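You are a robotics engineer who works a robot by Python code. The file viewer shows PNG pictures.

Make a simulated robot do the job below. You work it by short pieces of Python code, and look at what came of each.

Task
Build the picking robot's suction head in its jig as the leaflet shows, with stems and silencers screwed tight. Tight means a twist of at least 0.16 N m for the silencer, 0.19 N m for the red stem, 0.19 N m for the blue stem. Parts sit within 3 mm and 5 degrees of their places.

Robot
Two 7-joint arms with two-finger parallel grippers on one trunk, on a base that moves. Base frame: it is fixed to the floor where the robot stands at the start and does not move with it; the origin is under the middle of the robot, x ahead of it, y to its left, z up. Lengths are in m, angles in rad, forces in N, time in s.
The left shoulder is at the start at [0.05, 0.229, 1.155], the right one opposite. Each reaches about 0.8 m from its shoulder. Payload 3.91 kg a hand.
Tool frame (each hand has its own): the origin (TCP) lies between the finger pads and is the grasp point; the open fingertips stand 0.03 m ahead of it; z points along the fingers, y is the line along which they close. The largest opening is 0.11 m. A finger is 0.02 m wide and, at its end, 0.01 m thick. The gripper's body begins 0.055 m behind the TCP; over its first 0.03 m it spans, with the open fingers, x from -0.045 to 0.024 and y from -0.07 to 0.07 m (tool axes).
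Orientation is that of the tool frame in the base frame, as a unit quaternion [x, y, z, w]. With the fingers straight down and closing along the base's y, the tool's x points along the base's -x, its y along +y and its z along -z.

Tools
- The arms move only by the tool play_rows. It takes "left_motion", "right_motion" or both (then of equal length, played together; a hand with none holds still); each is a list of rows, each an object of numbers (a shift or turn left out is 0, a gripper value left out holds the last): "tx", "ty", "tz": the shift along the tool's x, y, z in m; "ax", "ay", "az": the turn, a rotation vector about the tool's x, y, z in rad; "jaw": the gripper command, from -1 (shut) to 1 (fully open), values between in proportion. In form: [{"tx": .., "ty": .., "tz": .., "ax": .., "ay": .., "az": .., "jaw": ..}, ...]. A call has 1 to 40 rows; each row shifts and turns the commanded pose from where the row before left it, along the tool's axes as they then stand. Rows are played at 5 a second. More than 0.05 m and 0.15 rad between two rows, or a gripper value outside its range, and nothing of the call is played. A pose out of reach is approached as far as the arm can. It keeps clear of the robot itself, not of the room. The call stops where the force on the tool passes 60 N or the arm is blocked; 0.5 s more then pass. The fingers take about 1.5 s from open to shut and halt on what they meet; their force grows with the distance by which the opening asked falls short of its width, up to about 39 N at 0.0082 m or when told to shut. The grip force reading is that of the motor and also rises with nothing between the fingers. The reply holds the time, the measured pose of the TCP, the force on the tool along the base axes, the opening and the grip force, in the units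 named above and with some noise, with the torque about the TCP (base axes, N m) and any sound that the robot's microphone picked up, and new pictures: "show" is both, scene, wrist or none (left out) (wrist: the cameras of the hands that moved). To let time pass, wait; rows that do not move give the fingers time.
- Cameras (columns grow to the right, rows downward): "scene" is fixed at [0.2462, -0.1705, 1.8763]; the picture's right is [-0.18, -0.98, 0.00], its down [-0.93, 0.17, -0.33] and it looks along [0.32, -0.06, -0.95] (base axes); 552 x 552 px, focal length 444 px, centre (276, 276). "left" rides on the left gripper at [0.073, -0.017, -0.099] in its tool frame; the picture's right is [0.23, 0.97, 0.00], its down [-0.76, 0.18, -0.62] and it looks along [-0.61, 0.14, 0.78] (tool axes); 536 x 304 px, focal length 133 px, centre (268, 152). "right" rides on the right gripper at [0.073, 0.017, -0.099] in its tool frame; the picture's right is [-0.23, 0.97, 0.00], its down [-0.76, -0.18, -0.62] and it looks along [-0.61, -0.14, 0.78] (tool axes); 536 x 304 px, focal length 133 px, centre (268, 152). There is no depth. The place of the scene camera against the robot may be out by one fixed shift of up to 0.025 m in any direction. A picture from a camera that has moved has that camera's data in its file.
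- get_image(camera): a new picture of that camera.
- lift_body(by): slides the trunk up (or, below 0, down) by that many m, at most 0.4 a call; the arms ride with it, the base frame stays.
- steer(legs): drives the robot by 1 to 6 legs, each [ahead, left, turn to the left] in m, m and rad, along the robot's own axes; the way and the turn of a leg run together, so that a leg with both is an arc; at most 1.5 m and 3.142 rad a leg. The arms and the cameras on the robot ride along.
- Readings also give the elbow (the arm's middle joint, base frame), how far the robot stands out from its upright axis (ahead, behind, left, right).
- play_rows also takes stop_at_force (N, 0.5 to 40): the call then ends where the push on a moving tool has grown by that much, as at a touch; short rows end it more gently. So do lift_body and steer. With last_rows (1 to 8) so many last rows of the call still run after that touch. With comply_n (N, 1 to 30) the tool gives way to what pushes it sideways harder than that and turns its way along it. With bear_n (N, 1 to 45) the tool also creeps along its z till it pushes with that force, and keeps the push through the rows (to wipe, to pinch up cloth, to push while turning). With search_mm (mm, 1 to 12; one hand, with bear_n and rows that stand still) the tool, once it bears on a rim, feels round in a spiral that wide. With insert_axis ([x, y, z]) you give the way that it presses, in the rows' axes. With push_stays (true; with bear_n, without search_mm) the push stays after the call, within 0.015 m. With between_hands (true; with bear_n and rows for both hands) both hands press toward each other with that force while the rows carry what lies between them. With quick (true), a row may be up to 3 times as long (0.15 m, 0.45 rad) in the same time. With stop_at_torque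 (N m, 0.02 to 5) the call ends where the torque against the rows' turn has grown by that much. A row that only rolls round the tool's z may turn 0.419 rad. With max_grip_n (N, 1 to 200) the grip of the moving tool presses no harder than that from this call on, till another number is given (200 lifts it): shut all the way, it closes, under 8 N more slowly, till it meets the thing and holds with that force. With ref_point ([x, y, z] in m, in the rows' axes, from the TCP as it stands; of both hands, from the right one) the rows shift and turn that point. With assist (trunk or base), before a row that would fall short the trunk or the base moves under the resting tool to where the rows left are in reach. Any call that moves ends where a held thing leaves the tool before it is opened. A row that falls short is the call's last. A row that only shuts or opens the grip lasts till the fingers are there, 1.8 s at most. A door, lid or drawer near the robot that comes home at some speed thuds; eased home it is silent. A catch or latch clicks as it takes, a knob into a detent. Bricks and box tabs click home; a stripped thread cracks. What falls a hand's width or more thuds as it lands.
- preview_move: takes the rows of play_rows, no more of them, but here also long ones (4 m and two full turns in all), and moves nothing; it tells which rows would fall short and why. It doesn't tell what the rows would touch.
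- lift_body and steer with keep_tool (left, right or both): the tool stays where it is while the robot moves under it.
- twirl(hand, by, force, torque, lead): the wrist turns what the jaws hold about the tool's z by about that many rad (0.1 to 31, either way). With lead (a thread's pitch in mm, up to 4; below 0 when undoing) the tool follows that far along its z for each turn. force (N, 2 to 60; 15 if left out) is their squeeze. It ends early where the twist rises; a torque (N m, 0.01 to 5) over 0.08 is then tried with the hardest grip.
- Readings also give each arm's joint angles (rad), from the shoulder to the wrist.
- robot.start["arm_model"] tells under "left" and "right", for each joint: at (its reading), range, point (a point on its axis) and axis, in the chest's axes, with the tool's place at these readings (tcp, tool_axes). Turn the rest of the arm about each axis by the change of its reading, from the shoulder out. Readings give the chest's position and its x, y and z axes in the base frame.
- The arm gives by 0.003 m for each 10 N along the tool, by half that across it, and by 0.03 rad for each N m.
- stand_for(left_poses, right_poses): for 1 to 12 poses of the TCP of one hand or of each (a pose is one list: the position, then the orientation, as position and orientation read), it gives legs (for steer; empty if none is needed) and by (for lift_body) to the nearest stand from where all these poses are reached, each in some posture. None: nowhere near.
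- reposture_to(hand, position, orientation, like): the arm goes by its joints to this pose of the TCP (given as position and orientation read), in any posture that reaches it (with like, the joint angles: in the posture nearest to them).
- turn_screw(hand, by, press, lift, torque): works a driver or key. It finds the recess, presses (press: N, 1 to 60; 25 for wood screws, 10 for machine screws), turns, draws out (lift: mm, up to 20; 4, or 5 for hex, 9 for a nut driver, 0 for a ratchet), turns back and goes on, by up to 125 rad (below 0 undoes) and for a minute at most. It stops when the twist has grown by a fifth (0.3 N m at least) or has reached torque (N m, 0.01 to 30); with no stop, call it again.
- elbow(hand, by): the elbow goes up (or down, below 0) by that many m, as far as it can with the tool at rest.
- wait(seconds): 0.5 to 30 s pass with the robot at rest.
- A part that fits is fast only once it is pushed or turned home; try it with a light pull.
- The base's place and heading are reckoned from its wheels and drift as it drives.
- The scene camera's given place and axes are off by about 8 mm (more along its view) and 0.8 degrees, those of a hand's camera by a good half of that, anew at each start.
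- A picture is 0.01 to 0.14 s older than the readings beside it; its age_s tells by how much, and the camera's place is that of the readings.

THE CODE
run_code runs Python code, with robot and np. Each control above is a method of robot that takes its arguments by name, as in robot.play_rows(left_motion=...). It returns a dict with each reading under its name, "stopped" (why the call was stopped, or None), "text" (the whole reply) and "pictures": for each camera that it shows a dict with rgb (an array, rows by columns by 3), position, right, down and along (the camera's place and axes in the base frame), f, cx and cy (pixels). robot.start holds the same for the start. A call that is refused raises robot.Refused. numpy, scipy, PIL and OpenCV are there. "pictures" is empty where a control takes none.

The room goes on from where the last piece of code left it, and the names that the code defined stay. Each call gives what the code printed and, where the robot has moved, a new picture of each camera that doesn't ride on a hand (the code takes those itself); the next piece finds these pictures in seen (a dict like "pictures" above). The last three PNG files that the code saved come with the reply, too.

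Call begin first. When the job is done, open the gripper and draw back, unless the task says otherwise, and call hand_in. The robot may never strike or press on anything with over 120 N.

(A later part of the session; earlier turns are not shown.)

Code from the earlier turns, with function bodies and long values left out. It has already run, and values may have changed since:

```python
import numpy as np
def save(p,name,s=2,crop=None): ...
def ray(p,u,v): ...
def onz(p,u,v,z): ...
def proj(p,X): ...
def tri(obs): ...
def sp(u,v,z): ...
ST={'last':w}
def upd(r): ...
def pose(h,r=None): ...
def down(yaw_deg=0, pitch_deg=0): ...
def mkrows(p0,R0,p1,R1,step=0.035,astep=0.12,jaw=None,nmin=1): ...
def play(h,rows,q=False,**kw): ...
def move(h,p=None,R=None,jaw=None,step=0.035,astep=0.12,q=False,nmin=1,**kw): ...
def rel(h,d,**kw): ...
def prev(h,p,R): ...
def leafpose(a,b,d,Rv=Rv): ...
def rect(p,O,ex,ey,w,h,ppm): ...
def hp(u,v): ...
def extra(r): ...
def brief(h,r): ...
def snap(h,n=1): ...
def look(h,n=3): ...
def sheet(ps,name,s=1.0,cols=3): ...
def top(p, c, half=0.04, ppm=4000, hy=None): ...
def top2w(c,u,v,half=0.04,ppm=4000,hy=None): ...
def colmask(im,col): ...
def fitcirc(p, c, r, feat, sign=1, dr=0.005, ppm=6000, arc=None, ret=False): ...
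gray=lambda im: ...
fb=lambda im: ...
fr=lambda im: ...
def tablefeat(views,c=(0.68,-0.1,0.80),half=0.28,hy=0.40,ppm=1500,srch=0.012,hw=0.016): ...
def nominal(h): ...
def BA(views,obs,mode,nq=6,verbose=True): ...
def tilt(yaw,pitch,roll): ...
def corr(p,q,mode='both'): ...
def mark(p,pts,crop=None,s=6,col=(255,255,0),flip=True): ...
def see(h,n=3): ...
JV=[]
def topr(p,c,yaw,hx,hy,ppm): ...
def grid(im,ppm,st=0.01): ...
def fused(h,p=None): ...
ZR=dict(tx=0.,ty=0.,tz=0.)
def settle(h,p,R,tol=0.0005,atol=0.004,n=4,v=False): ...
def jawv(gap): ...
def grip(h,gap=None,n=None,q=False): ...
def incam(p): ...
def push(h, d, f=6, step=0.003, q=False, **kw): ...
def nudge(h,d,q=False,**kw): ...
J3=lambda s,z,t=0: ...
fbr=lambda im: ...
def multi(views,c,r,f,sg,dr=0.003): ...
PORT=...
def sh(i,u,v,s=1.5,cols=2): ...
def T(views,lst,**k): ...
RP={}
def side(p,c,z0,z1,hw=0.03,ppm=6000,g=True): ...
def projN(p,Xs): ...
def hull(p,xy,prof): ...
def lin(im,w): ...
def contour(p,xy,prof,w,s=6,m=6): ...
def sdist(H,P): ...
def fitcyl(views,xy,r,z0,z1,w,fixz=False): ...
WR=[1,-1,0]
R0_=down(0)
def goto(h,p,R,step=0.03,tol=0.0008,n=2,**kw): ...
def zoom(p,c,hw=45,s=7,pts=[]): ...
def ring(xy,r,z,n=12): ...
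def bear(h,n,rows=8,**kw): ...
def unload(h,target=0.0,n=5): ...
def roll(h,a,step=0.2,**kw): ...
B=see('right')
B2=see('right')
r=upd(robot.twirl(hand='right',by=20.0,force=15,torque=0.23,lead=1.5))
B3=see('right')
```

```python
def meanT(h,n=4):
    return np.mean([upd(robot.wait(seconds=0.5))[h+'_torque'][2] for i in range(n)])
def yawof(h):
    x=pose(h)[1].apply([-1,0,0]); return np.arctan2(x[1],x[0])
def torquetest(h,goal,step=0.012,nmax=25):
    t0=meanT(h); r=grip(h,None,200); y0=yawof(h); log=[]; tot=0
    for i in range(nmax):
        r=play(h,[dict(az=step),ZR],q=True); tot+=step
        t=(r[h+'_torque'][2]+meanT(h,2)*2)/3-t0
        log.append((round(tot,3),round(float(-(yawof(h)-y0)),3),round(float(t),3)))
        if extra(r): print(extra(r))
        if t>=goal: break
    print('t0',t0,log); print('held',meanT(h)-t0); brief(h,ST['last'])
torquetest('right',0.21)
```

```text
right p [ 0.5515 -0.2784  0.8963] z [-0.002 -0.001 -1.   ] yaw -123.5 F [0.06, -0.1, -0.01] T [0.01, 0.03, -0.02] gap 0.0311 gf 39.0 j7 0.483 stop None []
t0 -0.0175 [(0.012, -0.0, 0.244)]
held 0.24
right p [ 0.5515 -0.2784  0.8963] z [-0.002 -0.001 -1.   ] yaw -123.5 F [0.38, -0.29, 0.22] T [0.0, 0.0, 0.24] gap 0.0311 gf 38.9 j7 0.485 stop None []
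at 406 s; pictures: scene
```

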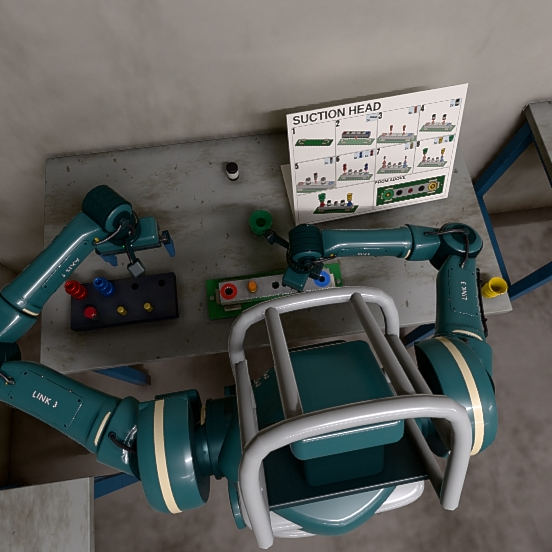

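```python
r=grip('right',0.05)
r=rel('right',[0,0,0.09],step=0.015)
r=move('right',[0.52,-0.45,1.03],down(-130),jaw=1)
r=move('right',[0.50,-0.52,1.02],down(-180-40))
TV=[see('right')]
r=move('right',[0.42,-0.52,1.0],down(-180-70,10))
TV.append(see('right'))
sheet(TV+[JV[3],JV[4]],'a.png',1.5,2)
r=move('right',[0.50,-0.55,1.05],down(-140))
r=move('right',[0.50,-0.55,1.05],down(-30))
```

```text
right p [ 0.5515 -0.2784  0.8963] z [ 0.  0. -1.] yaw -124.2 F [0.26, -0.02, 0.02] T [0.0, -0.01, -0.01] gap 0.0501 gf 0.0 j7 0.494 stop None []
right p [ 0.5526 -0.2774  0.9853] z [-0.002 -0.001 -1.   ] yaw -124.1 F [1.2, 0.6, -0.4] T [-0.03, -0.01, 0.02] gap 0.0501 gf 0.0 j7 0.553 stop None []
right p [ 0.5169 -0.4512  1.0278] z [ 0.002  0.005 -1.   ] yaw -129.7 F [-0.2, 0.9, 0.8] T [-0.04, -0.02, 0.04] gap 0.1102 gf 0.1 j7 0.332 stop None []
right p [ 0.5012 -0.5201  1.0225] z [-0.001 -0.004 -1.   ] yaw 139.5 F [0.3, -0.3, 0.3] T [0.01, -0.01, 0.01] gap 0.1102 gf 0.1 j7 1.679 stop None []
right p [ 0.4236 -0.5205  1.0009] z [-0.064  0.16  -0.985] yaw 111.3 F [0.1, -0.4, 0.2] T [0.02, 0.0, 0.01] gap 0.1102 gf 0.0 j7 2.056 stop None ['right hand out of reach, approached as far as the arm can: row 5 (row 5: joint 4 at its end (1 is at the shoulder); short by 0.004 m and 0.017 rad)']
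right p [ 0.4989 -0.5518  1.0487] z [ 0.002  0.001 -1.   ] yaw -140.2 F [0.3, -0.5, -0.6] T [0.01, -0.01, -0.03] gap 0.1102 gf 0.0 j7 0.166 stop None []
right p [ 0.5014 -0.5478  1.0528] z [ 0.002  0.001 -1.   ] yaw -30.4 F [0.2, -0.5, 0.3] T [0.0, -0.01, -0.01] gap 0.1102 gf 0.0 j7 -1.744 stop None []
at 423 s; pictures: scene, a.png
```

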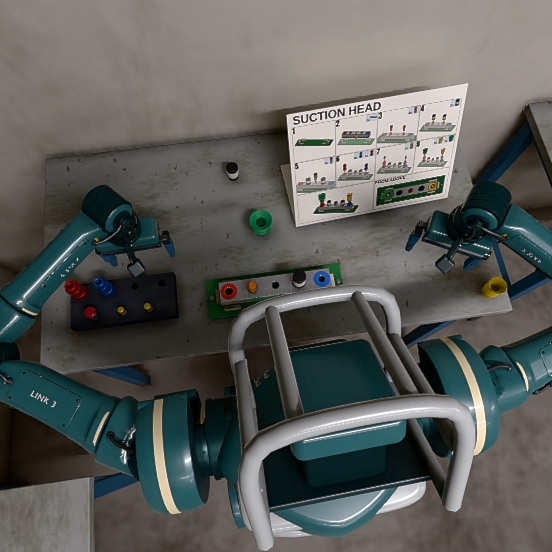

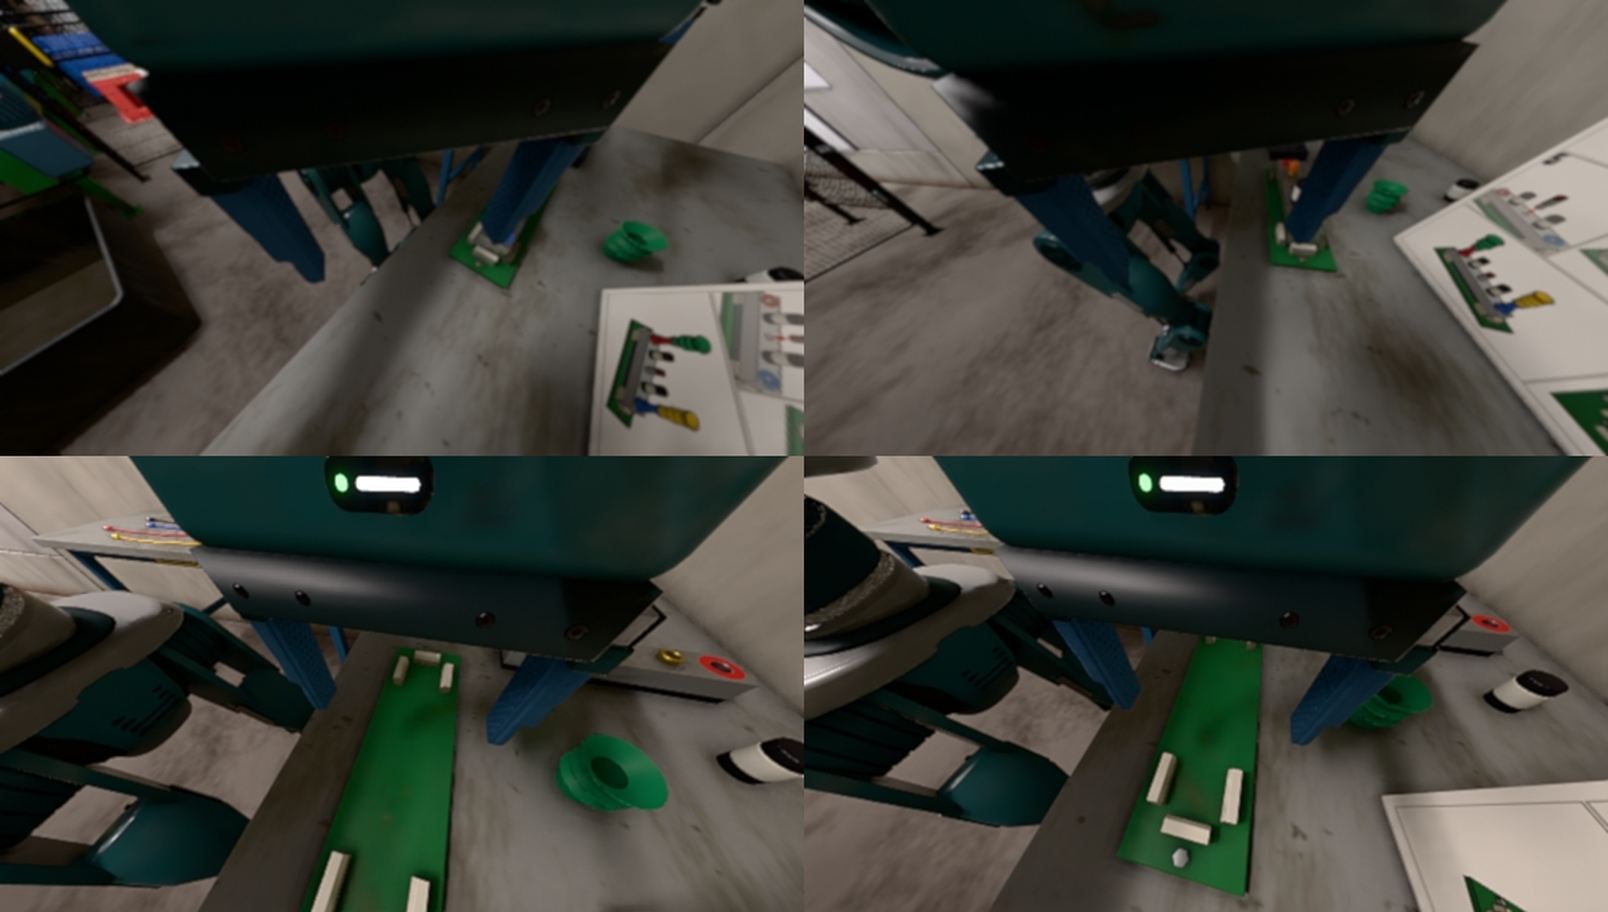

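```python
S1=np.array([0.9023,-0.1669]); Rt=down(0,24); zt_=Rt.apply([0,0,1])
G1=np.array([*S1,0.826])-0.015*zt_
r=move('left',[0.76,-0.12,0.98],Rt,jaw=jawv(0.06))
prev('left',G1,Rt)
r=move('left',G1-0.09*zt_,Rt)
goto('left',G1-0.045*zt_,Rt,step=0.015)
A=see('left')
sheet([zoom(A,[*S1,0.83],45,7,ring(S1,0.015,0.841)+ring(S1,0.016,0.80))],'a.png',1,1)
```

```text
left p [ 0.7607 -0.1204  0.9808] z [ 0.405 -0.004 -0.914] yaw -0.1 F [-0.3, -0.8, 0.6] T [0.03, -0.05, 0.03] gap 0.0616 gf 0.1 j7 -2.025 stop None []
left hand would fall short: row 3 (row 3: the arm is stretched; short by 0.016 m and 0.0 rad; the last pose is in reach with the trunk moved by -0.1 m; with assist the robot looks for a place from which the rows are in reach)
left p [ 0.8588 -0.1655  0.9236] z [ 0.401 -0.    -0.916] yaw -0.1 F [0.4, -1.1, -0.1] T [-0.01, -0.01, -0.01] gap 0.0599 gf 0.0 j7 -2.346 stop None []
left settled err mm [-0.3  0.2  0.6] mrad [ 5.8  7.  -5. ] it 1
at 429 s; pictures: scene, a.png
```

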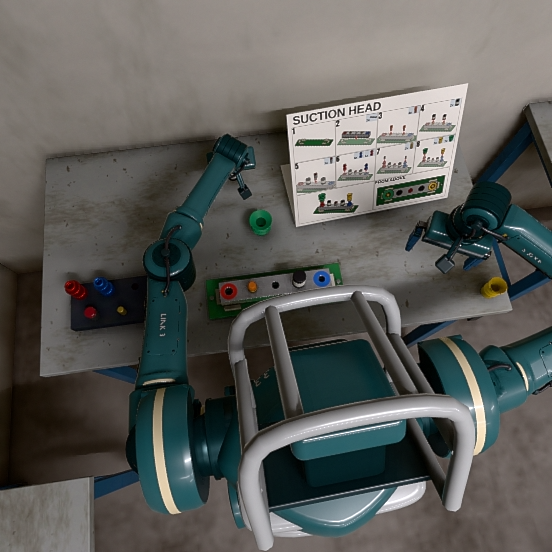

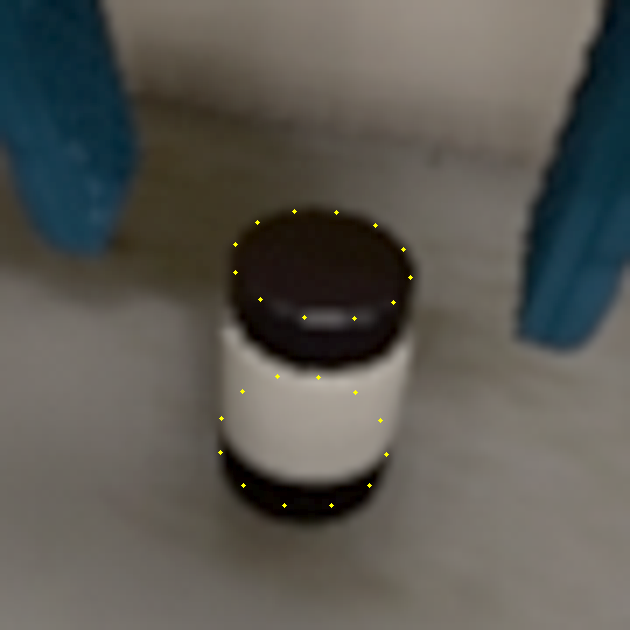

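```python
S1=np.array([0.9008,-0.1672]); G1=np.array([*S1,0.826])-0.015*zt_
r=upd(robot.lift_body(by=-0.08,keep_tool='both')); brief('left',r); print(r['chest position'],r['left_elbow'],r['right_elbow'])
prev('left',G1,Rt)
goto('left',G1,Rt,step=0.008,stop_at_force=4,n=1)
A=see('left');brief('left',ST['last'])
sheet([zoom(A,[*S1,0.83],45,7,ring(S1,0.015,0.842)+ring(S1,0.016,0.80))],'a.png',1,1)
```

```text
left p [ 0.8785 -0.1673  0.8803] z [ 0.414  0.005 -0.91 ] yaw -0.3 F [0.4, -0.1, 0.2] T [-0.02, -0.02, -0.01] gap 0.0599 gf 0.1 j7 -2.449 stop None []
[0.1851, -0.2223, 1.0788] [0.5482, -0.0113, 1.0731] [0.3196, -0.749, 1.1094]
every row is in reach
left settled err mm [-0.4  0.5 -0.3] mrad [-1.3  2.2  0.2] it 1
left p [ 0.895  -0.1684  0.8403] z [ 0.409 -0.002 -0.913] yaw 0.0 F [0.13, 0.04, 0.33] T [0.01, -0.02, 0.0] gap 0.0599 gf 0.1 j7 -2.662 stop None []
at 434 s; pictures: scene, a.png
```

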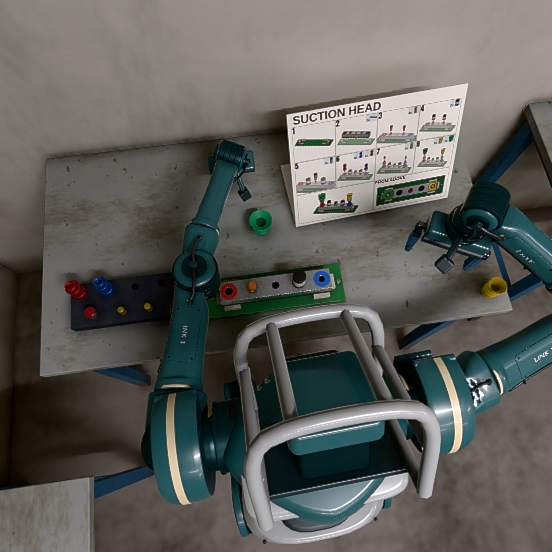

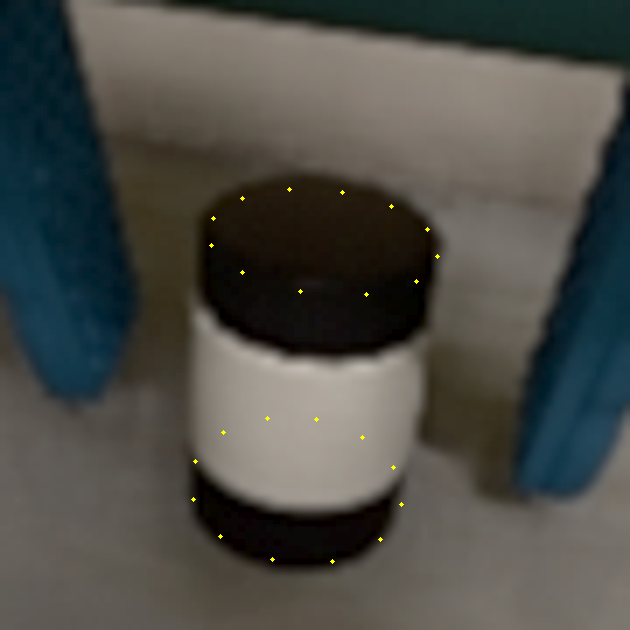

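```python
r=grip('left',None,25)
zg=pose('left')[0][2]; Rg=pose('left')[1]
r=push('left',[0,0,0.02],10,step=0.005)
r=rel('left',[-0.01,0.01,0.06],step=0.02)
S1b=np.array([0.74,-0.05]); G2=np.array([*S1b,0.826])-0.015*zt_
r=move('left',G2+[0,0,0.08],Rt)
goto('left',G2+[0,0,0.012],Rg,step=0.015,n=1)
r=push('left',[0,0,-0.016],3,step=0.002)
A=see('left');brief('left',ST['last'])
sheet([zoom(A,[*S1b,0.83],45,7,ring(S1b,0.015,0.844)+ring(S1b,0.016,0.80))],'a.png',1,1)
```

```text
left p [ 0.895  -0.1683  0.8404] z [ 0.409 -0.002 -0.913] yaw 0.0 F [0.1, -0.06, -0.04] T [0.0, -0.01, 0.02] gap 0.0309 gf 22.8 j7 -2.662 stop None []
left p [ 0.8946 -0.1684  0.8595] z [ 0.409 -0.004 -0.913] yaw 0.1 F [0.5, 0.0, -0.4] T [-0.02, 0.0, -0.02] gap 0.0309 gf 21.9 j7 -2.63 stop None []
left p [ 0.8846 -0.1581  0.9208] z [ 0.409 -0.002 -0.913] yaw 0.0 F [-0.4, -0.5, -0.2] T [-0.01, -0.01, -0.03] gap 0.0309 gf 22.2 j7 -2.512 stop None []
left p [ 0.7353 -0.0481  0.9185] z [ 0.409 -0.002 -0.913] yaw 0.0 F [-0.2, 0.2, -1.0] T [0.0, 0.06, 0.01] gap 0.0309 gf 22.1 j7 -2.075 stop None []
left settled err mm [-0.3 -1.2  0.7] mrad [-1.6 -0.3  0.4] it 1
left p [ 0.7342 -0.0508  0.8401] z [ 0.409 -0.002 -0.913] yaw 0.0 F [-0.5, 1.3, 0.2] T [0.0, -0.02, 0.0] gap 0.0309 gf 22.2 j7 -2.018 stop stopped in row 9 (left hand): the force on the tool changed by as much as was asked; the commanded pose now lies on the row's line, as far along as the tool got ["stopped in row 9 (left hand): the force on the tool changed by as much as was asked; the commanded pose now lies on the row's line, as far along as the tool got"]
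left p [ 0.7342 -0.0508  0.8401] z [ 0.409 -0.002 -0.913] yaw 0.0 F [0.18, -0.02, 0.18] T [0.01, -0.01, 0.04] gap 0.0309 gf 22.1 j7 -2.018 stop None []
at 445 s; pictures: scene, a.png
```

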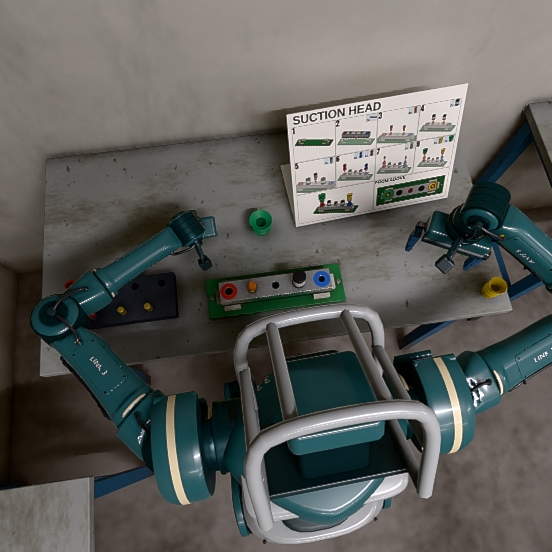

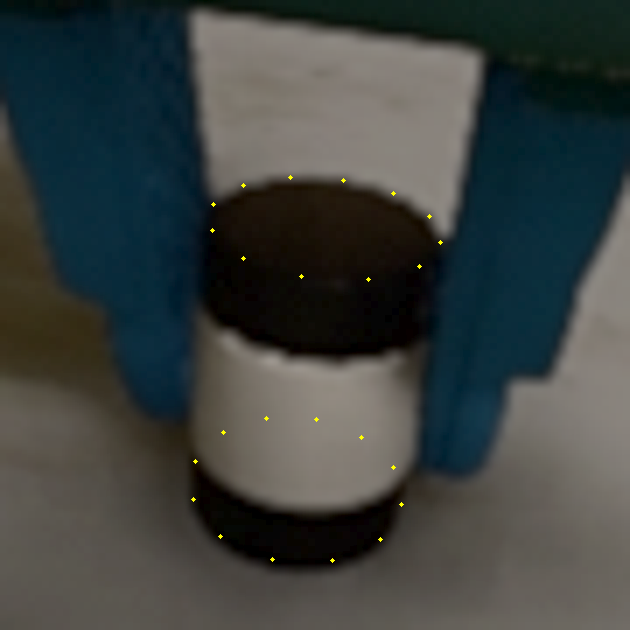

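```python
r=grip('left',0.06)
r=rel('left',-0.05*zt_+[0,0,0.03],step=0.015)
r=upd(robot.lift_body(by=0.08,keep_tool='both')); brief('left',r); print(r['chest position'])
r=move('left',[0.74,-0.05,0.92],R0_)
goto('left',[0.74,-0.0503,0.885],R0_)
A=see('left');c1=fitcirc(A,[0.74,-0.05,0.8435],0.015,gray,-1,0.003,arc=(-100,100));print(c1)
r=move('left',[0.74,-0.05,0.89],down(90))
B=see('left');c2=fitcirc(B,[0.74,-0.05,0.8435],0.015,gray,-1,0.003,arc=(-10,190));print(c2)
sheet([zoom(p,[*S1b,0.83],45,7,ring(c1[0],0.015,0.8435)+ring(c1[0],0.016,0.80)) for p in (A,B)],'a.png',1,2)
```

```text
left p [ 0.7342 -0.0509  0.8401] z [ 0.409  0.002 -0.913] yaw 0.5 F [0.27, -0.05, -0.08] T [-0.04, -0.03, 0.01] gap 0.0599 gf 0.2 j7 -2.009 stop None []
left p [ 0.7136 -0.0506  0.9162] z [ 0.409  0.001 -0.913] yaw 0.4 F [0.8, -0.4, 0.1] T [0.01, 0.01, -0.02] gap 0.0599 gf 0.1 j7 -2.014 stop None []
left p [ 0.7141 -0.051   0.9158] z [ 0.409  0.002 -0.913] yaw 0.5 F [0.6, 0.6, 0.3] T [0.01, 0.01, -0.04] gap 0.0599 gf 0.1 j7 -1.951 stop None []
[0.1843, -0.2229, 1.1576]
left p [ 0.7386 -0.0498  0.9201] z [-0.006  0.006 -1.   ] yaw -0.1 F [0.4, -0.1, 0.6] T [0.03, 0.02, -0.03] gap 0.0599 gf 0.0 j7 -2.363 stop None []
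left settled err mm [ 0.5  0.6 -0.3] mrad [-6.2  2.1 -2.2] it 2
(array([ 0.7379, -0.0513,  0.8435]), np.float64(0.014620044992508949), np.float64(0.09578646861743245))
left p [ 0.7411 -0.0512  0.8903] z [-0.003  0.008 -1.   ] yaw 90.2 F [0.4, -0.2, -0.6] T [-0.01, 0.03, 0.01] gap 0.0599 gf 0.0 j7 -0.798 stop None []
(array([ 0.7384, -0.0512,  0.8435]), np.float64(0.014889023440046745), np.float64(0.09963916009402762))
at 457 s; pictures: scene, a.png
```

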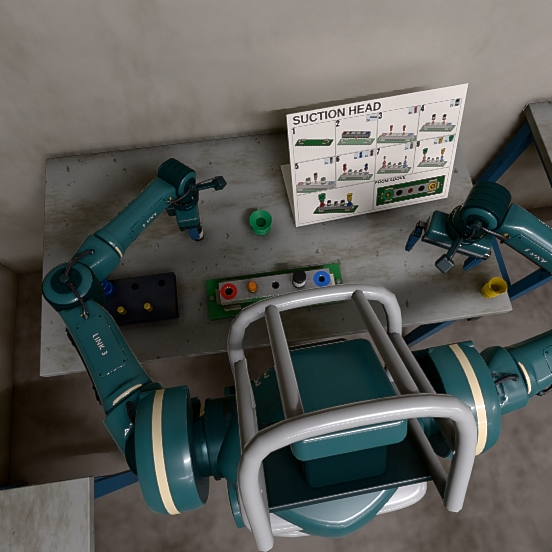

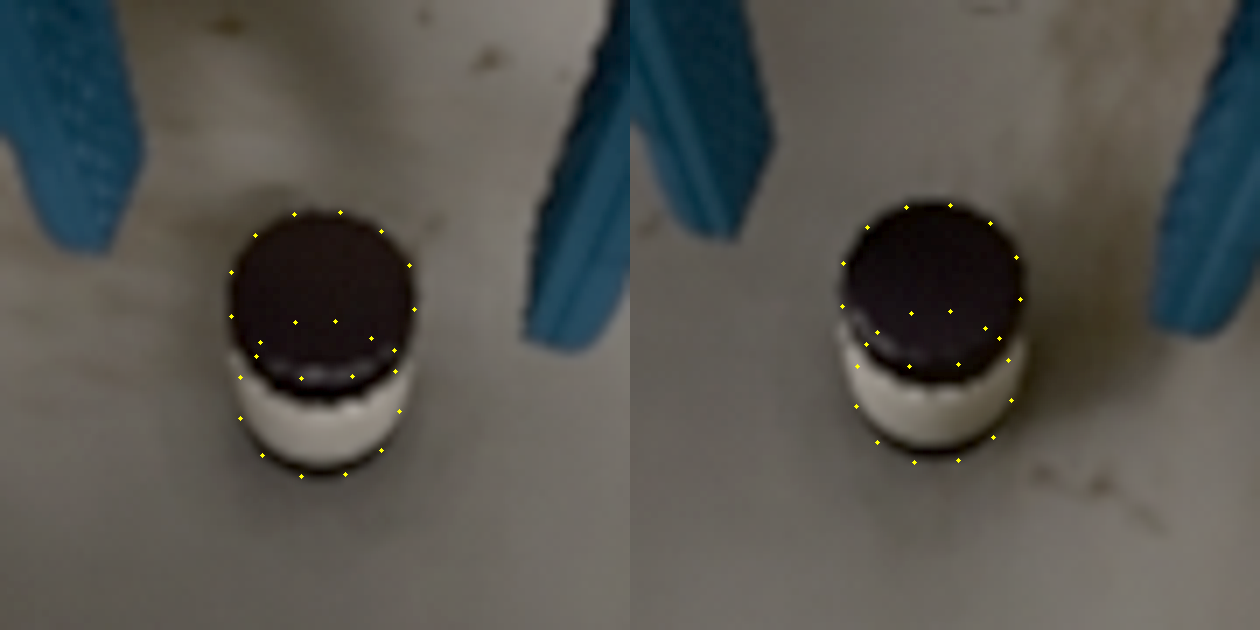

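```python
S1c=np.array([0.7382,-0.0512]); R9=down(90)
goto('left',[*S1c,0.875],R9,n=1)
goto('left',[*S1c,0.843],R9,step=0.008,stop_at_force=4,tol=0.0006,n=3)
r=grip('left',None,25)
t,Rm=fused('left'); offs=Rm.inv().apply([*S1c,0.82]-t); print(t,offs)
r=push('left',[0,0,0.02],10,step=0.005)
r=rel('left',[0,0,0.11])
C=see('left');Ci=incam(C)
r=move('left',[*PORT['b1'],0.975],R9)
tg=PORT['b1']-R9.apply([offs[0],0,0])[:2]
goto('left',[*tg,0.930],R9,step=0.01,tol=0.0006,n=3)
A=see('left')
sheet([zoom(Ci,[0,0,-0.015],45,7,ring([0,0],0.015,0.0005)+ring([0,0],0.016,-0.043)),zoom(A,[*PORT['b1'],0.88],45,7,ring(PORT['b1'],0.016,0.8495))],'a.png',1,2)
```

```text
left settled err mm [0.6 0.6 0.1] mrad [-3.9 -1.5  0.5] it 1
left settled err mm [-0.4 -0.2  0.6] mrad [-4.4  0.3  0.9] it 0
left p [ 0.7388 -0.0516  0.8425] z [ 0.004  0.001 -1.   ] yaw 90.0 F [0.03, 0.08, 0.02] T [-0.03, 0.05, 0.0] gap 0.0311 gf 22.2 j7 -0.81 stop None []
[ 0.7386 -0.0511  0.8421] [0.0001 0.0005 0.0221]
left p [ 0.739  -0.0498  0.8622] z [ 0.004  0.001 -1.   ] yaw 90.0 F [0.3, 0.2, -0.6] T [-0.01, -0.02, 0.03] gap 0.0311 gf 22.0 j7 -0.799 stop None []
left p [ 0.7382 -0.0519  0.9729] z [ 0.001  0.001 -1.   ] yaw 90.0 F [0.2, -0.7, 0.3] T [-0.02, -0.01, -0.02] gap 0.0311 gf 22.3 j7 -0.777 stop None []
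left p [ 0.5546 -0.1628  0.974 ] z [-0.003 -0.006 -1.   ] yaw 90.2 F [0.0, -0.1, 1.2] T [-0.01, -0.02, 0.02] gap 0.0311 gf 22.5 j7 -0.054 stop None []
left settled err mm [-0.1 -0.6  0.6] mrad [-4.3 -3.3  2.4] it 3
at 470 s; pictures: scene, a.png
```

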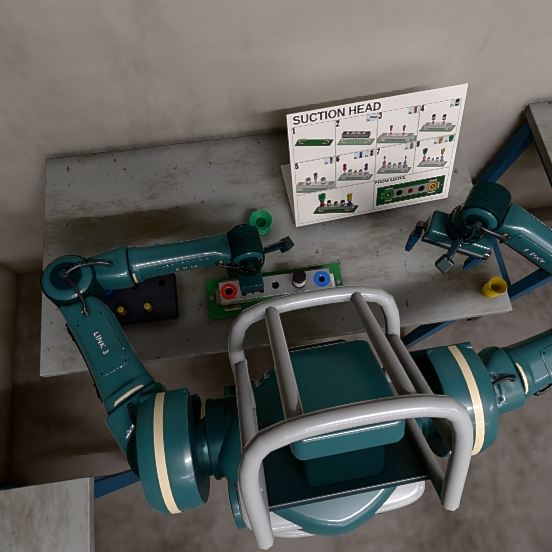

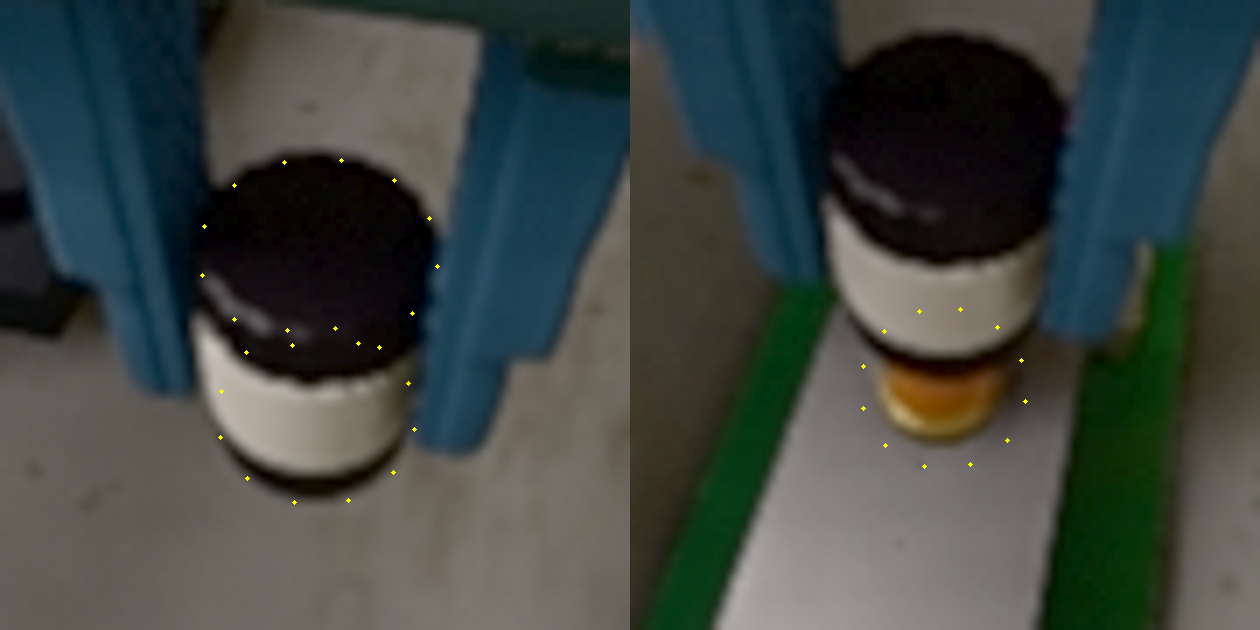

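```python
r=push('left',[0,0,-0.040],4,step=0.002)
print(fused('left')[0])
r=bear('left',5,6)
print(fused('left')[0])
```

```text
left p [ 0.5561 -0.1673  0.8988] z [ 0.001 -0.004 -1.   ] yaw 90.1 F [0.5, -2.0, 0.5] T [-0.03, 0.08, -0.02] gap 0.0311 gf 22.3 j7 -0.049 stop stopped in row 18 (left hand): the force on the tool changed by as much as was asked; the commanded pose now lies on the row's line, as far along as the tool got ["stopped in row 18 (left hand): the force on the tool changed by as much as was asked; the commanded pose now lies on the row's line, as far along as the tool got"]
[ 0.5558 -0.166   0.8988]
left p [ 0.5561 -0.1673  0.8988] z [ 0.003 -0.006 -1.   ] yaw 90.0 F [-0.04, -2.07, 4.47] T [-0.02, 0.1, -0.02] gap 0.0311 gf 22.7 j7 -0.049 stop None []
[ 0.5558 -0.166   0.8988]
at 475 s; pictures: scene
```

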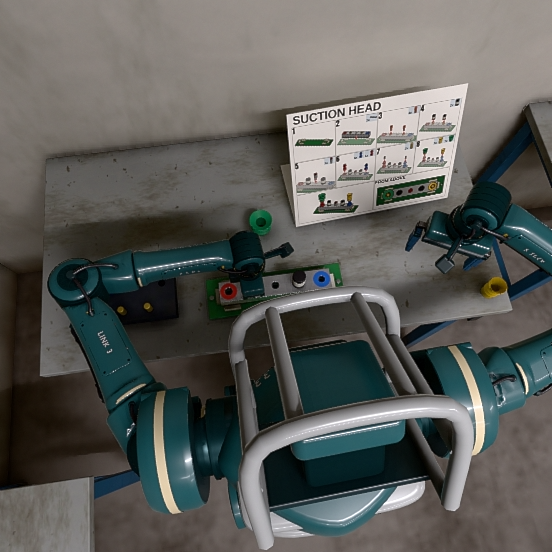

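```python
r=bear('left',8,3,search_mm=2)
for i in range(2):
    r=play('left',[dict(az=0.15) for k in range(8)],bear_n=5,stop_at_torque=0.15)
    if r['stopped']: break
```

```text
left p [ 0.5553 -0.166   0.8991] z [ 0.003 -0.006 -1.   ] yaw 89.5 F [-0.53, -1.14, 7.84] T [0.03, 0.07, 0.03] gap 0.0311 gf 22.5 j7 -0.063 stop None ['the left tool went since the first touch: [0.0006, 0.0, -0.0001]']
left p [ 0.5555 -0.1662  0.8987] z [-0.001 -0.004 -1.   ] yaw 21.7 F [-0.1, -0.6, 4.0] T [0.02, 0.09, 0.04] gap 0.0311 gf 22.1 j7 -1.243 stop None []
left p [ 0.5564 -0.1671  0.898 ] z [ 0.    -0.004 -1.   ] yaw -47.0 F [0.0, -1.7, 4.8] T [0.0, 0.03, 0.05] gap 0.0311 gf 22.9 j7 -2.44 stop None []
at 496 s; pictures: scene
```

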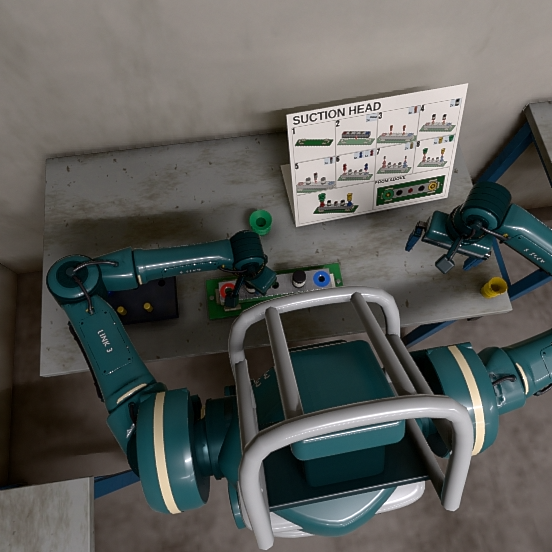

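```python
r=upd(robot.twirl(hand='left',by=24.0,force=15,torque=0.23,lead=2.0)); brief('left',r)
B3=see('left')
sheet([zoom(incam(p),[0,0,-0.015],38,7,ring([0,0],0.015,0.0005)+ring([0,0],0.016,-0.043)) for p in (C,B3)],'a.png',1,2)
```

```text
left p [ 0.5542 -0.1663  0.8935] z [ 0.018 -0.01  -1.   ] yaw 153.3 F [0.07, -0.27, 0.02] T [0.0, -0.01, 0.0] gap 0.048 gf 0.1 j7 0.988 stop the twist at the wrist rose to the torque asked for ['fingers rolled: 16.371', 'strokes: 8', 'stopped: the twist at the wrist rose to the torque asked for']
at 571 s; pictures: scene, a.png
```

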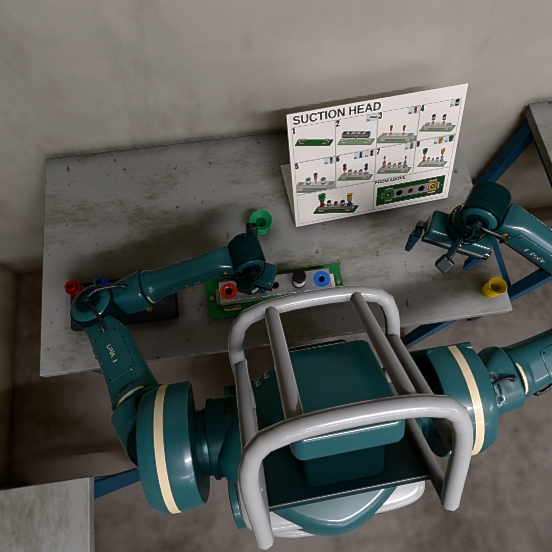

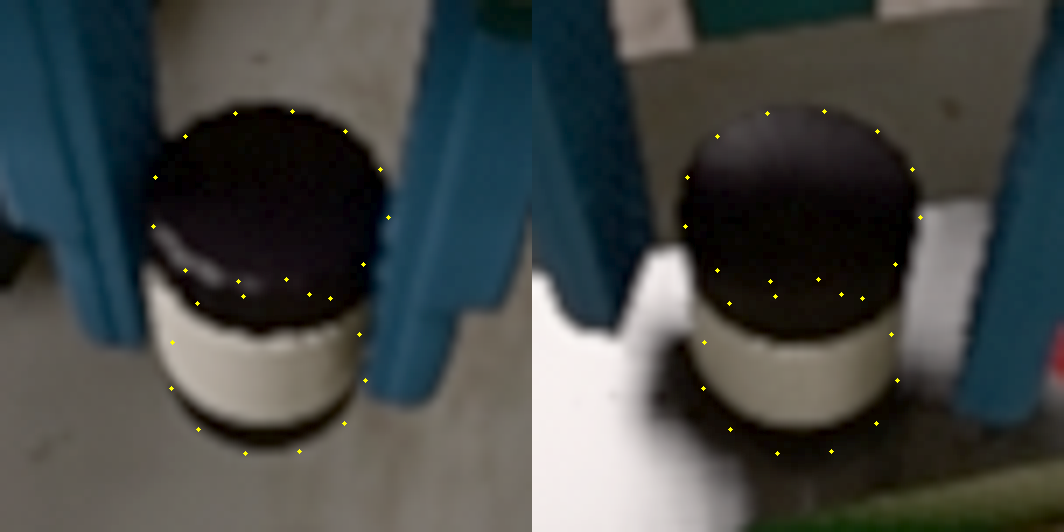

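```python
yw=np.degrees(yawof('left'))
settle('left',[*PORT['b1'],0.8935],down(yw),tol=0.0008,atol=0.007,n=2)
torquetest('left',0.20,step=0.007)
r=grip('left',0.05)
r=rel('left',[0,0,0.09],step=0.015)
r=move('left',[0.55,-0.20,0.98],down(60),jaw=1)
r=move('left',[0.52,-0.22,0.96],down(0,30))
A=see('left')
sheet([side(A,PORT[n],0.83,0.92,0.03,6000) for n in ('b1','b2')],'a.png',1,2)
sheet([A],'b.png',2.5,1)
```

```text
left settled err mm [-0.6 -0.3  0.3] mrad [ 4.2 -0.7 -0.4] it 2
left p [ 0.5538 -0.1654  0.8925] z [-0.   -0.01 -1.  ] yaw 153.1 F [-1.0, -3.41, -0.25] T [-0.02, 0.0, 0.05] gap 0.0307 gf 39.1 j7 0.977 stop None []
t0 0.01 [(0.007, 0.0, 0.253)]
held 0.2625
left p [ 0.5538 -0.1654  0.8925] z [-0.004 -0.007 -1.   ] yaw 153.1 F [-2.5, -4.22, -0.11] T [-0.13, 0.06, 0.28] gap 0.0307 gf 39.0 j7 0.976 stop None []
left p [ 0.5538 -0.1655  0.8925] z [-0.004 -0.007 -1.   ] yaw 153.1 F [-0.11, 0.01, -0.07] T [-0.02, 0.0, -0.02] gap 0.0494 gf 0.0 j7 0.977 stop None []
left p [ 0.5532 -0.1648  0.982 ] z [-0.004 -0.001 -1.   ] yaw 152.6 F [-0.5, -0.3, -0.9] T [0.0, -0.07, -0.01] gap 0.0494 gf 0.0 j7 1.044 stop None []
left p [ 0.5525 -0.2001  0.9826] z [ 0.003 -0.001 -1.   ] yaw 60.1 F [0.6, 0.7, 0.2] T [-0.04, -0.01, 0.02] gap 0.11 gf 0.1 j7 -0.522 stop None []
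left p [ 0.5186 -0.2207  0.9605] z [ 0.5    0.001 -0.866] yaw -0.2 F [0.0, 1.1, -0.1] T [0.04, -0.01, -0.03] gap 0.11 gf 0.1 j7 -1.091 stop None []
at 588 s; pictures: scene, a.png, b.png
```

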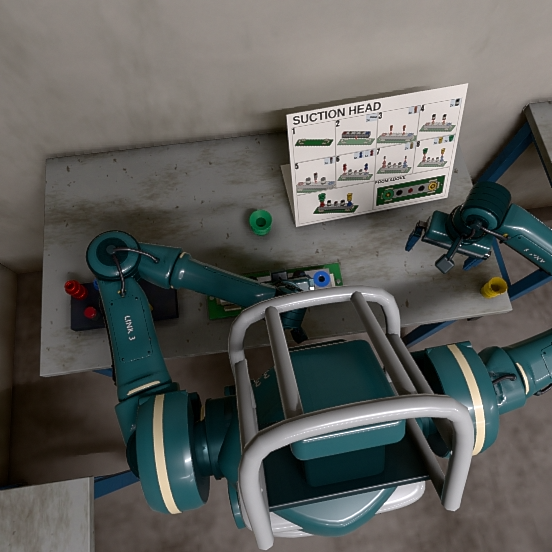

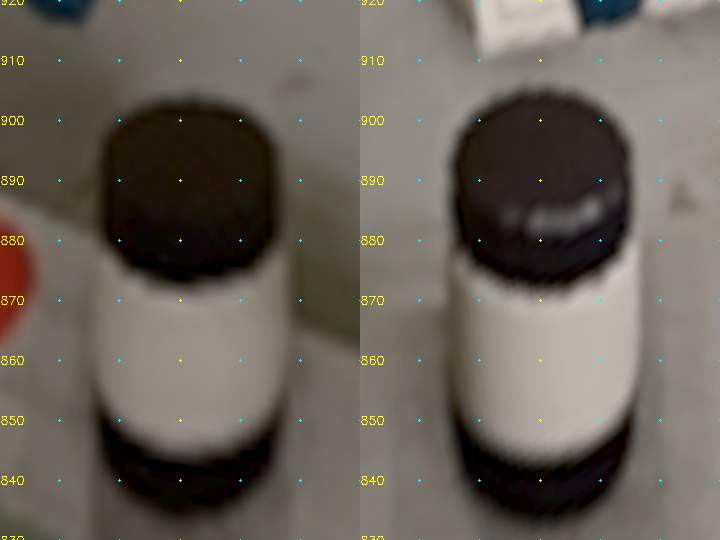

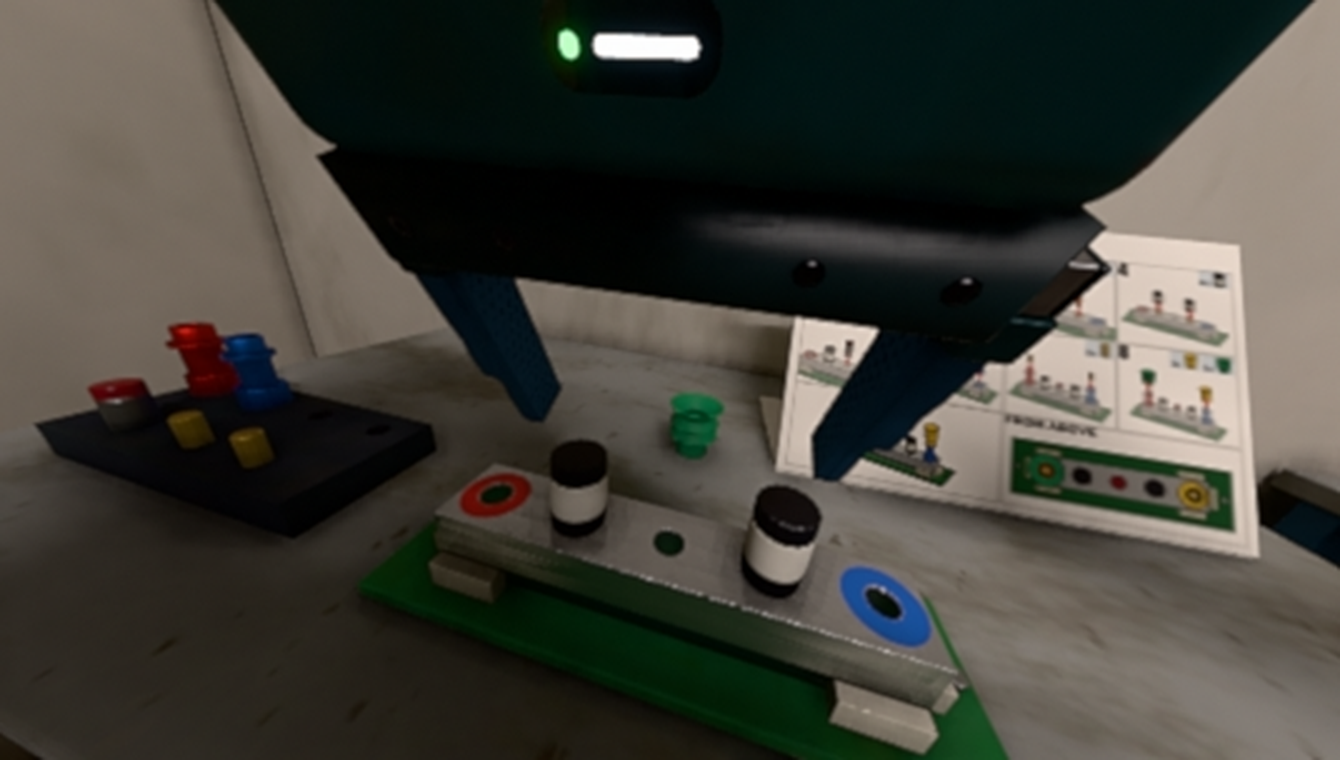

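```python
PV=[]
for x,y,z,yw in [(0.60,-0.22,0.96,0),(0.585,-0.13,0.96,0)]:
    r=move('left',[x,y,z],down(yw),q=True); PV.append(see('left'))
for p in PV+[A]:
    print('blue',fitcirc(p,[*PORT['blue'],0.8495],0.0195,fb,1,0.003)[0],'red',fitcirc(p,[*PORT['red'],0.8495],0.0195,fr,1,0.003)[0],'mid',fitcirc(p,[*PORT['mid'],0.8495],0.008,gray,-1,0.003)[0])
Rp=down(10)
r=move('left',[*RP['plug'][:2],0.98],Rp,jaw=jawv(0.044))
goto('left',[*RP['plug'][:2],0.91],Rp,step=0.02)
A=see('left');c=fitcyl([A],RP['plug'][:2],0.0117,0.8571,0.8642,WR,True);print(c)
goto('left',[*RP['plug'][:2],0.868],Rp,step=0.008,stop_at_force=4,tol=0.0006,n=3)
B=see('left'); print(fused('left')[0])
sheet([zoom(p,RP['plug']-[0,0,0.01],pts=ring(RP['plug'],0.0115,0.829)+ring(RP['plug'],0.011,0.864)) for p in (A,B)],'a.png',1,2)
```

```text
blue [ 0.5479 -0.3344  0.8495] red [ 0.5576 -0.108   0.8495] mid [ 0.5526 -0.2211  0.8495]
blue [ 0.5489 -0.3361  0.8495] red [ 0.5588 -0.1095  0.8495] mid [ 0.5538 -0.2226  0.8495]
blue [ 0.5478 -0.3355  0.8495] red [ 0.5578 -0.1099  0.8495] mid [ 0.5524 -0.2226  0.8495]
left p [0.5569 0.2141 0.9797] z [-0.005 -0.006 -1.   ] yaw 9.5 F [-0.2, -0.4, 0.3] T [0.01, 0.02, 0.02] gap 0.0439 gf 0.1 j7 -2.571 stop None []
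left settled err mm [-1.1 -0.3  1.4] mrad [1.7 4.9 1.8] it 2
(array([0.5595, 0.2138, 0.012 , 0.8571, 0.8642]), 0.16)
left settled err mm [ 0.5 -0.4  0.6] mrad [-3.2  1.1  2.5] it 3
[0.5594 0.2152 0.8676]
at 601 s; pictures: scene, a.png
```

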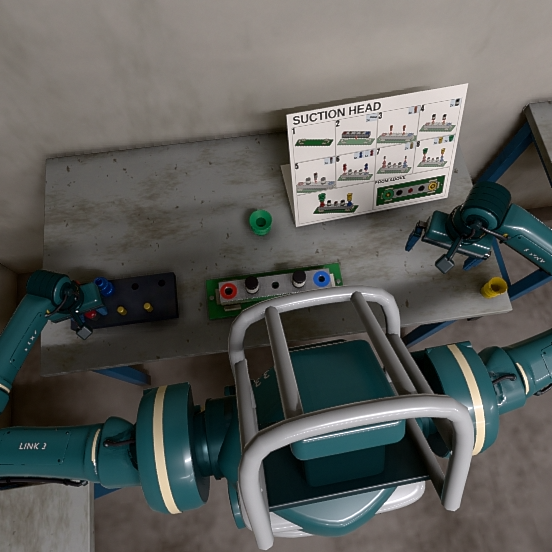

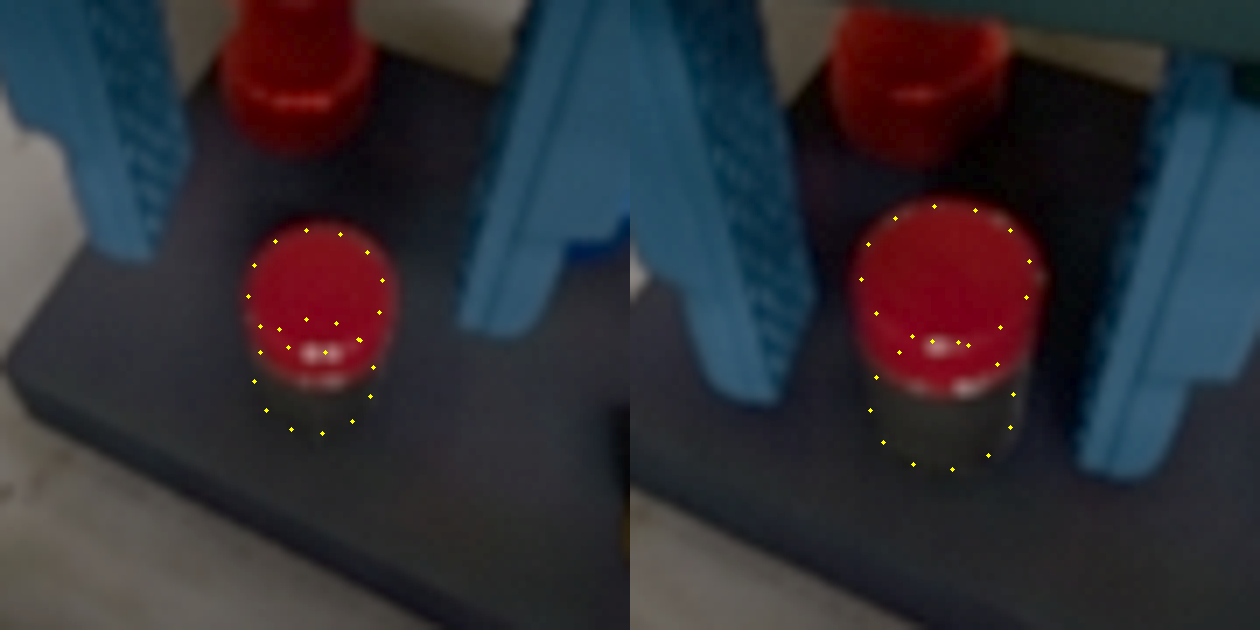

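```python
for k in PORT: PORT[k]=PORT[k]+[0.0009,-0.0004]
r=grip('left',None,30)
t,Rm=fused('left'); offs=Rm.inv().apply([0.5597,0.2144,0.85]-t); print(t,offs)
r=push('left',[0,0,0.045],15,step=0.005)
r=rel('left',[0,0,0.075])
C=see('left');Ci=incam(C)
r=move('left',[0.57,0.0,0.995],down(50))
R8=down(88)
r=move('left',[*PORT['mid'],0.99],R8)
tg=PORT['mid']-R8.apply([offs[0],0,0])[:2]
goto('left',[*tg,0.925],R8,step=0.01,tol=0.0006,n=3,stop_at_force=4)
A=see('left')
sheet([zoom(Ci,[0,0,-0.025],38,7,ring([0,0],0.0115,-0.0035)+ring([0,0],0.0115,-0.039)),side(Ci,[0,0],-0.095,0.0114,0.0532,5000),zoom(A,[*PORT['mid'],0.87],38,7,ring(PORT['mid'],0.008,0.8495))],'a.png',1,3)
```

```text
left p [0.5608 0.2151 0.8679] z [ 0.002 -0.004 -1.   ] yaw 10.1 F [0.05, -0.16, 0.02] T [0.01, -0.01, 0.02] gap 0.0232 gf 26.8 j7 -2.555 stop None []
[0.5604 0.2153 0.868 ] [ 0.0009 -0.0007  0.018 ]
left p [0.5593 0.2146 0.9135] z [ 0.002 -0.004 -1.   ] yaw 10.1 F [0.1, -0.7, 0.4] T [0.03, 0.02, -0.01] gap 0.0232 gf 26.3 j7 -2.56 stop None []
left p [0.5611 0.215  0.989 ] z [ 0.002 -0.004 -1.   ] yaw 10.1 F [-0.4, -0.3, -0.5] T [-0.02, 0.03, -0.02] gap 0.0232 gf 26.7 j7 -2.56 stop None []
left p [ 0.5683 -0.0013  0.9923] z [-0.004  0.003 -1.   ] yaw 50.1 F [-0.1, 0.2, 0.1] T [-0.03, -0.01, -0.01] gap 0.0232 gf 26.4 j7 -1.154 stop None []
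left p [ 0.5556 -0.2233  0.9909] z [ 0.002  0.007 -1.   ] yaw 87.7 F [0.6, 0.9, -1.5] T [0.0, -0.01, -0.02] gap 0.0232 gf 26.6 j7 -0.021 stop None []
left settled err mm [ 0.8 -0.1 -0.8] mrad [0.7 3.5 0.5] it 3
at 615 s; pictures: scene, a.png
```

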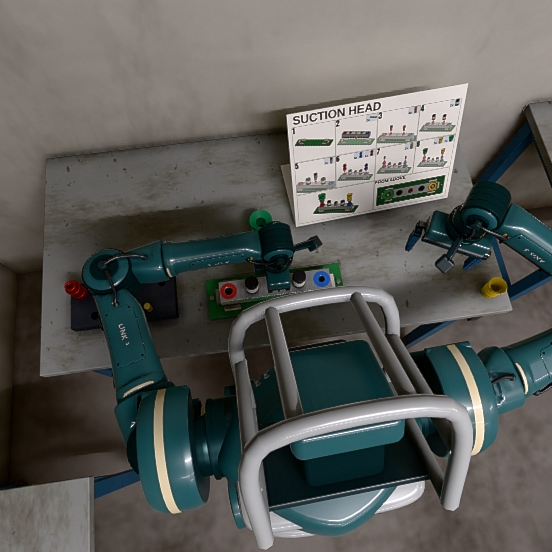

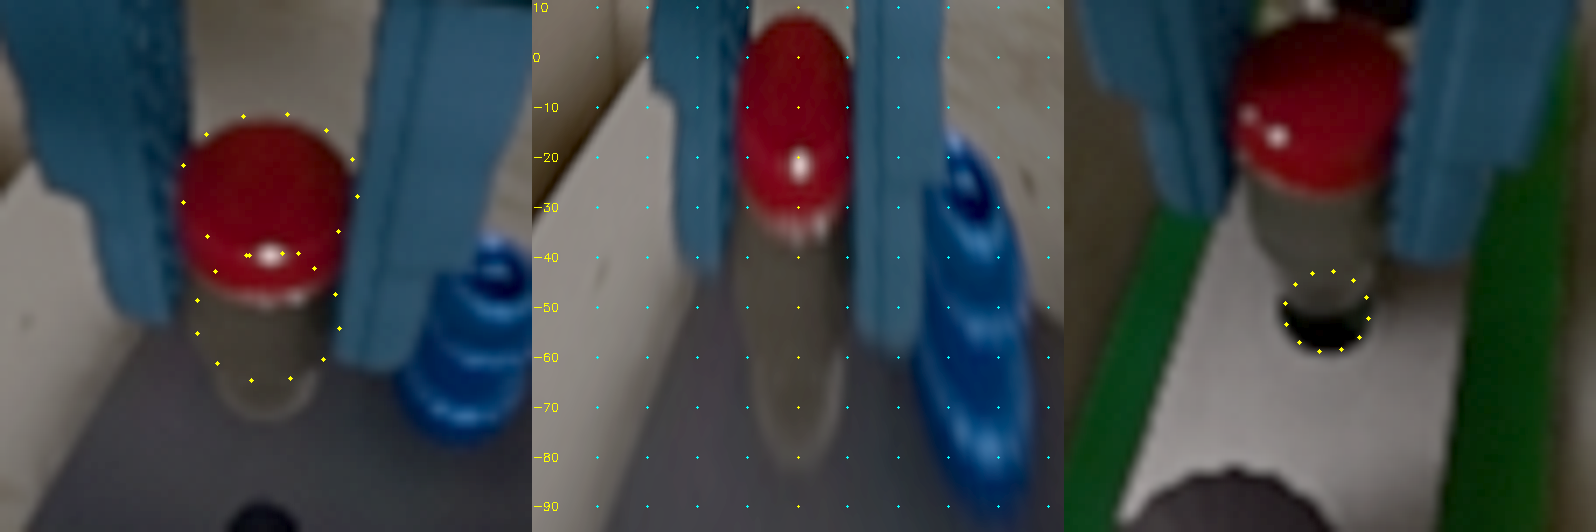

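```python
r=push('left',[0.0003,0,-0.040],5,step=0.002)
if pose('left')[0][2]<0.905:
    r=bear('left',12); r=bear('left',20,10)
B=see('left');sheet([zoom(B,[*PORT['mid'],0.87],35,9,ring(PORT['mid'],0.0118,0.8495))],'a.png',1,1)
```

```text
left p [ 0.5526 -0.2222  0.8883] z [ 0.     0.003 -1.   ] yaw 88.1 F [4.2, -0.3, 0.6] T [-0.03, -0.03, -0.03] gap 0.0232 gf 26.7 j7 -0.035 stop stopped in row 21 (left hand): the force on the tool changed by as much as was asked; the commanded pose now lies on the row's line, as far along as the tool got ['heard: snap', "stopped in row 21 (left hand): the force on the tool changed by as much as was asked; the commanded pose now lies on the row's line, as far along as the tool got"]
left p [ 0.5526 -0.2222  0.8883] z [ 0.     0.003 -1.   ] yaw 88.1 F [2.39, 1.01, 10.72] T [0.09, 0.1, 0.0] gap 0.0232 gf 26.4 j7 -0.037 stop None []
left p [ 0.5525 -0.2222  0.8882] z [ 0.004  0.001 -1.   ] yaw 88.0 F [2.99, 2.45, 18.58] T [0.09, 0.03, 0.0] gap 0.0232 gf 26.1 j7 -0.035 stop None []
at 624 s; pictures: scene, a.png
```

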